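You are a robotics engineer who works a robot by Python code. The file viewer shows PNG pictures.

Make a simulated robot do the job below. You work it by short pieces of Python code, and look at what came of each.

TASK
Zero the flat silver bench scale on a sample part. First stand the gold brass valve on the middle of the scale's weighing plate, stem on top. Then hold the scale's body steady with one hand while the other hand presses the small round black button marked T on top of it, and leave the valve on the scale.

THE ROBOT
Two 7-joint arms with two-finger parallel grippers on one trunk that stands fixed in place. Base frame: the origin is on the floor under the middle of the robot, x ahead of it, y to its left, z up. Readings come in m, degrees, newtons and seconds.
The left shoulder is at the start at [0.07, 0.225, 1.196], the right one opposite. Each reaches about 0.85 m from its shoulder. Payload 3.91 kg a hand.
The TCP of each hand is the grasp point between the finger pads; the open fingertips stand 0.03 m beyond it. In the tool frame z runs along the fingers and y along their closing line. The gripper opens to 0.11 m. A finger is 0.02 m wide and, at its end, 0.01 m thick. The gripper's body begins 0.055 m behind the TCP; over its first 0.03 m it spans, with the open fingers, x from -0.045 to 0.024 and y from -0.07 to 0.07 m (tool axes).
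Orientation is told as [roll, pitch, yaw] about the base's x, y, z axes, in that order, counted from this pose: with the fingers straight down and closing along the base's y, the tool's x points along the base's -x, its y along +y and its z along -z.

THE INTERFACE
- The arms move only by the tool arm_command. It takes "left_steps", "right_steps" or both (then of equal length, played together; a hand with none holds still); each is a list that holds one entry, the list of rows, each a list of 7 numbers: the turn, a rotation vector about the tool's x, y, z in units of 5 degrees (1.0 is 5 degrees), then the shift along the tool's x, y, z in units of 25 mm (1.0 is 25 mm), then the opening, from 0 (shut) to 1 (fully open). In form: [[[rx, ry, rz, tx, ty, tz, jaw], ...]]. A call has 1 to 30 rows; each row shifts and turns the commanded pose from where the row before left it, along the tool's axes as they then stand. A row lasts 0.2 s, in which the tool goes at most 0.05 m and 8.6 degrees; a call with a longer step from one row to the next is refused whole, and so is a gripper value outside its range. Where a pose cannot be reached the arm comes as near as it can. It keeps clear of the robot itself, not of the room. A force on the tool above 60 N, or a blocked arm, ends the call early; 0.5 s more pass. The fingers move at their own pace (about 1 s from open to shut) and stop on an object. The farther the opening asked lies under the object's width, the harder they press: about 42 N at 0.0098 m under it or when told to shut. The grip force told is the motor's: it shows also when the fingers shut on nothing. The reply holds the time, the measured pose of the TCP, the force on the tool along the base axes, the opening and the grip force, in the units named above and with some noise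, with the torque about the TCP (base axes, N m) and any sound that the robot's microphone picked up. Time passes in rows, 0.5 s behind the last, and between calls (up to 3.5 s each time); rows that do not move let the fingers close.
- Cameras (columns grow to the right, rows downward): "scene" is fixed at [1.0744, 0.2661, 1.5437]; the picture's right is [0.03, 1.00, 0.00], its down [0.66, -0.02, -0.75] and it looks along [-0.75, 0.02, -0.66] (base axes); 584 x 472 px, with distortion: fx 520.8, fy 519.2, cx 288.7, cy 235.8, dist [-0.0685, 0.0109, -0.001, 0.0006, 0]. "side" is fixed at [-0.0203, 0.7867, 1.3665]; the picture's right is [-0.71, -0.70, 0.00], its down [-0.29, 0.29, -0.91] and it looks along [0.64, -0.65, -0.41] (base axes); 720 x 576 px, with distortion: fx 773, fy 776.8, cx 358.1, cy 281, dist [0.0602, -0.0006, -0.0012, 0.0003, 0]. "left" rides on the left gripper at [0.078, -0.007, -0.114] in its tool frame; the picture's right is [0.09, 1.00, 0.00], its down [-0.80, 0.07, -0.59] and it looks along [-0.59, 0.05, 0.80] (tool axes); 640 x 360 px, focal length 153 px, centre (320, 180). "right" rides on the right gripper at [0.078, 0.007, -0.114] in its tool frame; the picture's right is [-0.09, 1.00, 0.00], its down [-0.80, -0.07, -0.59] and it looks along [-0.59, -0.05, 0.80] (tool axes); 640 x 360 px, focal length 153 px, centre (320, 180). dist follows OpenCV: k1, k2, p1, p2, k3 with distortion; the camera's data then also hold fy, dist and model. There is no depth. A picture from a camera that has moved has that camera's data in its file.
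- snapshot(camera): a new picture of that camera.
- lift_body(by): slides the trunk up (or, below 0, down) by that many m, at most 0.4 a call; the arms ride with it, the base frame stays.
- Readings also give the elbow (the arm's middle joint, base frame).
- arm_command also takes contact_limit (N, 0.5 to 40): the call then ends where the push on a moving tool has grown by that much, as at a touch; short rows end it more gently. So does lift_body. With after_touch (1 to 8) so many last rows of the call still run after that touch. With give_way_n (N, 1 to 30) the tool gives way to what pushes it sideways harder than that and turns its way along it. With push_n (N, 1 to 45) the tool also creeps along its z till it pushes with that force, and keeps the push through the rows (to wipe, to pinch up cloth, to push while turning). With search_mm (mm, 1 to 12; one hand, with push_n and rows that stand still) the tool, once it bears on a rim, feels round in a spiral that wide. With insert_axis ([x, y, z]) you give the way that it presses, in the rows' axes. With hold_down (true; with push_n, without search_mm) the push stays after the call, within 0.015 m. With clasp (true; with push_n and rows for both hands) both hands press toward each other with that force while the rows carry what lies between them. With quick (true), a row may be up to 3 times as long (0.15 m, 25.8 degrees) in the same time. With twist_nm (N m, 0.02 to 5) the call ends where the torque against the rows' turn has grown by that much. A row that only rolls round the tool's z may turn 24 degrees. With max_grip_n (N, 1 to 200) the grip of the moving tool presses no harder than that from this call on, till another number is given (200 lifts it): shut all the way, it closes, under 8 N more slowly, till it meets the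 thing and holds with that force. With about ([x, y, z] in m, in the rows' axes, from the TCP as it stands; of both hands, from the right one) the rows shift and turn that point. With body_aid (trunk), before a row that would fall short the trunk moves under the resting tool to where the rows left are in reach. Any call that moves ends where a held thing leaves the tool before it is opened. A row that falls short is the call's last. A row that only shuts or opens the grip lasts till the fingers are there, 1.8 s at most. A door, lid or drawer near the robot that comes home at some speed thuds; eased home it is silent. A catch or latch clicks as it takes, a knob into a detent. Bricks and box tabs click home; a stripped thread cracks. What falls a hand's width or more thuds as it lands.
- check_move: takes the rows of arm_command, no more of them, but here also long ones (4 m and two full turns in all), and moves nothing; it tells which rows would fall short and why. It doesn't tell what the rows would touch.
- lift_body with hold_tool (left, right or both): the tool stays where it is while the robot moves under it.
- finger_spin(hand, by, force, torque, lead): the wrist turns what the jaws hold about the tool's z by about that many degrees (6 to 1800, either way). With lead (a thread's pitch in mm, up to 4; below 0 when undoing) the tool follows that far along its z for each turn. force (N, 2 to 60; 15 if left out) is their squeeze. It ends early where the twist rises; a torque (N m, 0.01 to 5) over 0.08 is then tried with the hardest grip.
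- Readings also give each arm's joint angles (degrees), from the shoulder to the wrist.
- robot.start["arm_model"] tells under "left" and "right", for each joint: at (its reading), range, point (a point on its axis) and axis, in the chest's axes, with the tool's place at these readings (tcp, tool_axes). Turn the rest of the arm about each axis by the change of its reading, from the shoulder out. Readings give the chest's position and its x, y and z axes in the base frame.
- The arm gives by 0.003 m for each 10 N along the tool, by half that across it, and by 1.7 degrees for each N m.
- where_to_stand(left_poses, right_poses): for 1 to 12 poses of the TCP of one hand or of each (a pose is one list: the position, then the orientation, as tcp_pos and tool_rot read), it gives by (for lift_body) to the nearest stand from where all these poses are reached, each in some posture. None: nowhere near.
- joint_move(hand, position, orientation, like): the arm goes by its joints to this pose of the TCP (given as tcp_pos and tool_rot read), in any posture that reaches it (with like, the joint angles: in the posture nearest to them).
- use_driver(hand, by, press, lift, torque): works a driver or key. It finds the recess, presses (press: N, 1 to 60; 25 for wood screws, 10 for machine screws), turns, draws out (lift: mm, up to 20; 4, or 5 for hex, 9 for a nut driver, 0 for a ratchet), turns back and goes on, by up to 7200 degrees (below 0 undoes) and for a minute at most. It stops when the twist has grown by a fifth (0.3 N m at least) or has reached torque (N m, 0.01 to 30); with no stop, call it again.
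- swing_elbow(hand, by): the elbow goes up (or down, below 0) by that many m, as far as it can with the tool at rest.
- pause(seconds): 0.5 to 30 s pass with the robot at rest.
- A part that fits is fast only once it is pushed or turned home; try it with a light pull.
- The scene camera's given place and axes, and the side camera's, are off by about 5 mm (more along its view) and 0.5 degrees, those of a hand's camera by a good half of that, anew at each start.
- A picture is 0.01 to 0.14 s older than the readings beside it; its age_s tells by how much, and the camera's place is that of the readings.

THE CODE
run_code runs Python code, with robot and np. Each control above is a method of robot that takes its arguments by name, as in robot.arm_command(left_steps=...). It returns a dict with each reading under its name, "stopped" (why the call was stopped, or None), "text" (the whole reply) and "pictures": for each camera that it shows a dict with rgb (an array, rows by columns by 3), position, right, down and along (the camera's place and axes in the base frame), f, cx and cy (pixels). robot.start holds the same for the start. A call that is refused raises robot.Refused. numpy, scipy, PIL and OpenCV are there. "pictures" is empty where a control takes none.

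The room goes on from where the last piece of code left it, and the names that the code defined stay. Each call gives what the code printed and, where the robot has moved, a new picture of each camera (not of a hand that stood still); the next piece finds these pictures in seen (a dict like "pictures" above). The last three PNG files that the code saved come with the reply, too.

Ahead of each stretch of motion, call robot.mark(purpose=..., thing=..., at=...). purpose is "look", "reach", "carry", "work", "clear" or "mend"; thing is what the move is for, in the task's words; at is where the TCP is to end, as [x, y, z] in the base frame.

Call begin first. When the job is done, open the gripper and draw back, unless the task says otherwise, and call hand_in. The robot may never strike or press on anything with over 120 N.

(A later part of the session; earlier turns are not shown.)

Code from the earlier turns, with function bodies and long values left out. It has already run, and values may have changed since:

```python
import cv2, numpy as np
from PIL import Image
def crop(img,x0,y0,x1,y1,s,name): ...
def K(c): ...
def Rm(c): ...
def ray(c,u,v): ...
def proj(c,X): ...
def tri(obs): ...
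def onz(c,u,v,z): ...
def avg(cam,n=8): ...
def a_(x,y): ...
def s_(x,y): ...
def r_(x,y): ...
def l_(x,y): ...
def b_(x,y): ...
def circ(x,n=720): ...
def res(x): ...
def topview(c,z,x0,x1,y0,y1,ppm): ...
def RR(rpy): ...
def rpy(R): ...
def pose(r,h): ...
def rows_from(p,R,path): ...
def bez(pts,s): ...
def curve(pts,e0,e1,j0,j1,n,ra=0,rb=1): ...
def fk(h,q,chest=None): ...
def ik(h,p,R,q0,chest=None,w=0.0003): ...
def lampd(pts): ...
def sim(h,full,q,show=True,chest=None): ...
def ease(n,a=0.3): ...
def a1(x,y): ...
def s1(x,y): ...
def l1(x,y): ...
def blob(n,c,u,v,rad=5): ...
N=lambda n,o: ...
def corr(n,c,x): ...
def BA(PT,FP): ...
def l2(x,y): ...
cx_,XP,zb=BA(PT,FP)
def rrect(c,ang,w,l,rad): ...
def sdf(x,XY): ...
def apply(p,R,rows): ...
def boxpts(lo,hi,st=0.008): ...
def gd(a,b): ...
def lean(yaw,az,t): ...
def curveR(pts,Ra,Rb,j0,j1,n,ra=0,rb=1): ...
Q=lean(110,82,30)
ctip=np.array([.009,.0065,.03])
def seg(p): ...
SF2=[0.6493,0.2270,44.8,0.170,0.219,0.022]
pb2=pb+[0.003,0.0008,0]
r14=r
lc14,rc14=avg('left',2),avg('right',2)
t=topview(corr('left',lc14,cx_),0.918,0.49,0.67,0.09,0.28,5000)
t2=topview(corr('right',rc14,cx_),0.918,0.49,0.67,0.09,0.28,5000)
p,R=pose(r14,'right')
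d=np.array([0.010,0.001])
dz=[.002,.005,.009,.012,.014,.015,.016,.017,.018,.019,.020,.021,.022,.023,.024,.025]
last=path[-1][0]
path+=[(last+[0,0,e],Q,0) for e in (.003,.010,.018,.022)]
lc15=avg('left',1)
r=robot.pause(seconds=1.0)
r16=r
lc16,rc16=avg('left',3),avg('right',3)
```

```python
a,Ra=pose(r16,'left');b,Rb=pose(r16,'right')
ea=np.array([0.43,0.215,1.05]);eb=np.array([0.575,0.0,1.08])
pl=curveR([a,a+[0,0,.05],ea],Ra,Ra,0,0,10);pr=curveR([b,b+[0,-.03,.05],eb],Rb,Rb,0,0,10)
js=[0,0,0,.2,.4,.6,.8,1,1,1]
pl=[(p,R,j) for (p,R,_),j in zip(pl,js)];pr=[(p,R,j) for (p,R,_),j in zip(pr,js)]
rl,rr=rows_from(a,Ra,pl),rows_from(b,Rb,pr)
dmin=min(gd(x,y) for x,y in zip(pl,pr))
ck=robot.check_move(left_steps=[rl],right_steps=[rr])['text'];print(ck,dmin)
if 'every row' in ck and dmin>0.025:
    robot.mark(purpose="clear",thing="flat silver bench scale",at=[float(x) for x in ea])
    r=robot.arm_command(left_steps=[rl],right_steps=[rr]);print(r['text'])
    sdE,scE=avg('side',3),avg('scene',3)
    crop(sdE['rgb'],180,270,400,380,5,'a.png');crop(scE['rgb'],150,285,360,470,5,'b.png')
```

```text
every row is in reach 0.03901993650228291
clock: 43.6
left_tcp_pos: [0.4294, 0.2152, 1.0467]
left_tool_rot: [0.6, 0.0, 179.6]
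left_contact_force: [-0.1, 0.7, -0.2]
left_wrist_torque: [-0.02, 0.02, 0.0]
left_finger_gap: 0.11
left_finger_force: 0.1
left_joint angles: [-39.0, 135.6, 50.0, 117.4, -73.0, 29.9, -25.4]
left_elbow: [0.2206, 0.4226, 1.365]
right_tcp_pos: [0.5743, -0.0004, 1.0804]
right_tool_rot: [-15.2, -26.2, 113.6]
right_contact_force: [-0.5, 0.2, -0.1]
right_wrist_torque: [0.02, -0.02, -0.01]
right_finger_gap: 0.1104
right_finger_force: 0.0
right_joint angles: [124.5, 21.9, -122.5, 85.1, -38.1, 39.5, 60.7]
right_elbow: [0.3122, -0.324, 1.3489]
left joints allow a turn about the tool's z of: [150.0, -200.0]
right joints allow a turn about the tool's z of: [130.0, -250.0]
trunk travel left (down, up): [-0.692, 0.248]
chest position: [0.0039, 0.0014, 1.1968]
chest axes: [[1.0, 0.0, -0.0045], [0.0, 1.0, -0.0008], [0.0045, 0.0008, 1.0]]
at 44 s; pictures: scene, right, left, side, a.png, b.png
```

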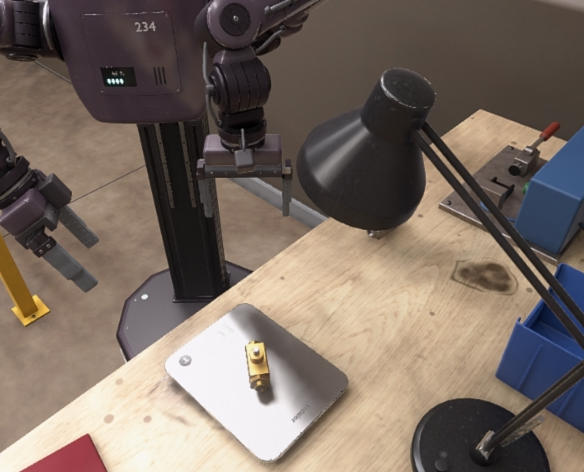

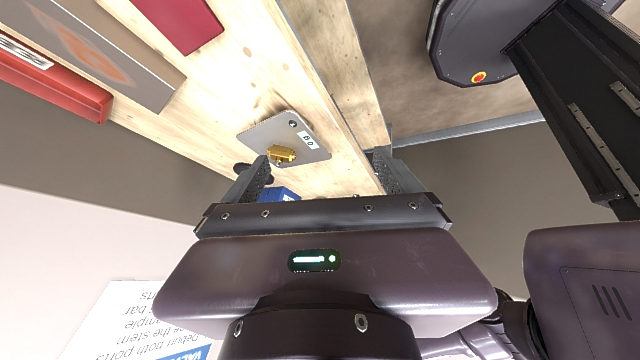

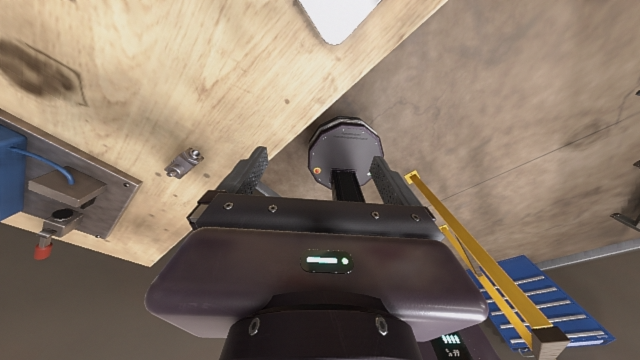

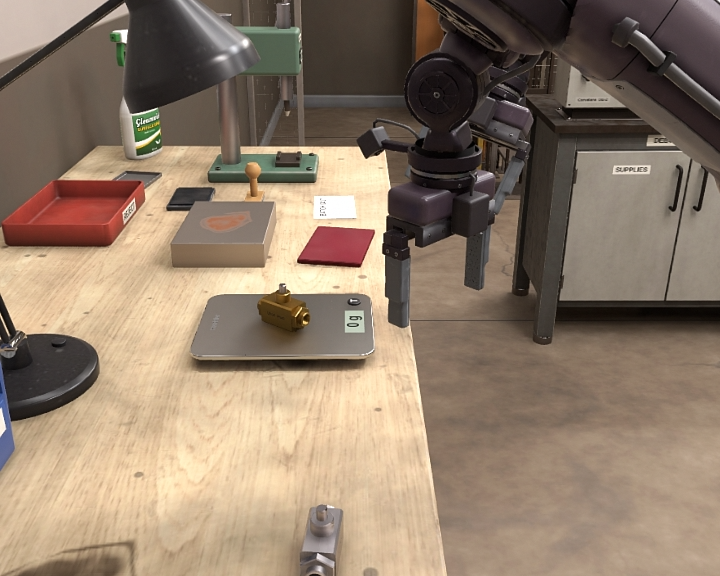

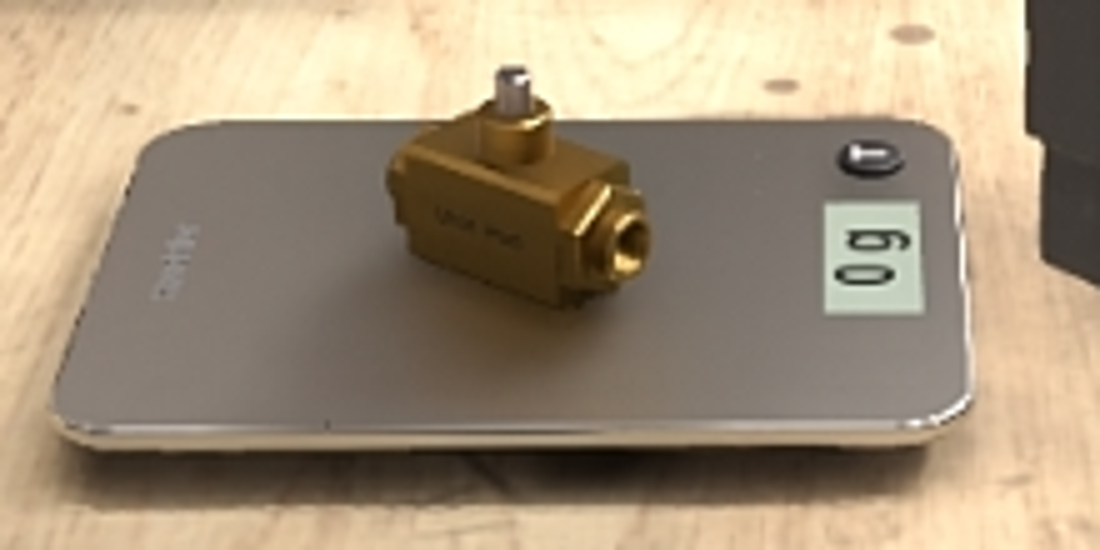

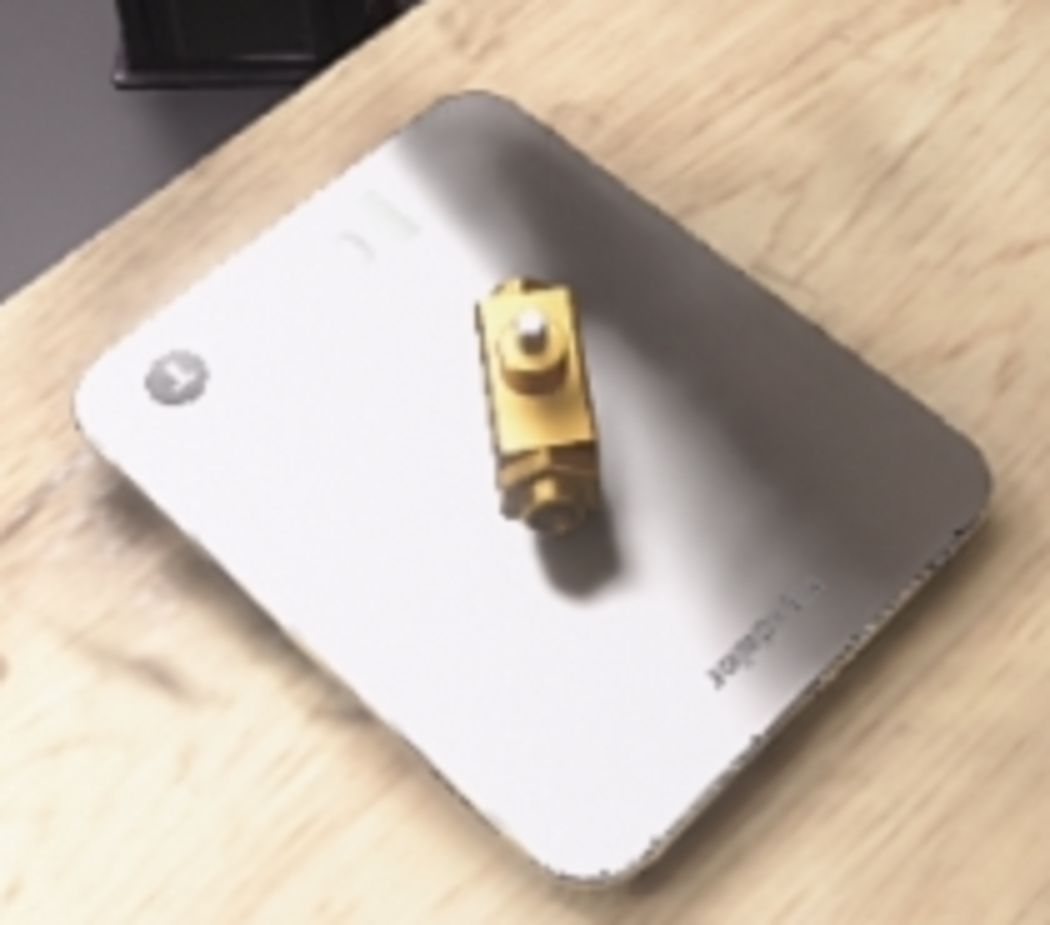

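```python
cs,cd=corr('scene',scE,cx_),corr('side',sdE,cx_)
st,e=tri([(cs,150+531/5-.5,285+322/5-.5),(cd,180+513/5-.5,270+73/5-.5)])
C=np.mean([onz(cs,150+x/5-.5,285+y/5-.5,0.918) for x,y in [(472,90),(72,408),(590,880),(991,482)]],0)
print(st,e,C,'valve off middle',np.linalg.norm(st[:2]-C[:2]),'scale shift',np.linalg.norm(C[:2]-SF2[:2]))
```

```text
[0.6575 0.2323 0.9713] [0.00014472287585938834, 0.00014472287585945675] [0.6591 0.2278 0.918 ] valve off middle 0.004700654764844924 scale shift 0.00985225884753192
at 44 s; pictures: none, as the robot has not moved
```

Request:
hand_in()

```text
Handed in.
```

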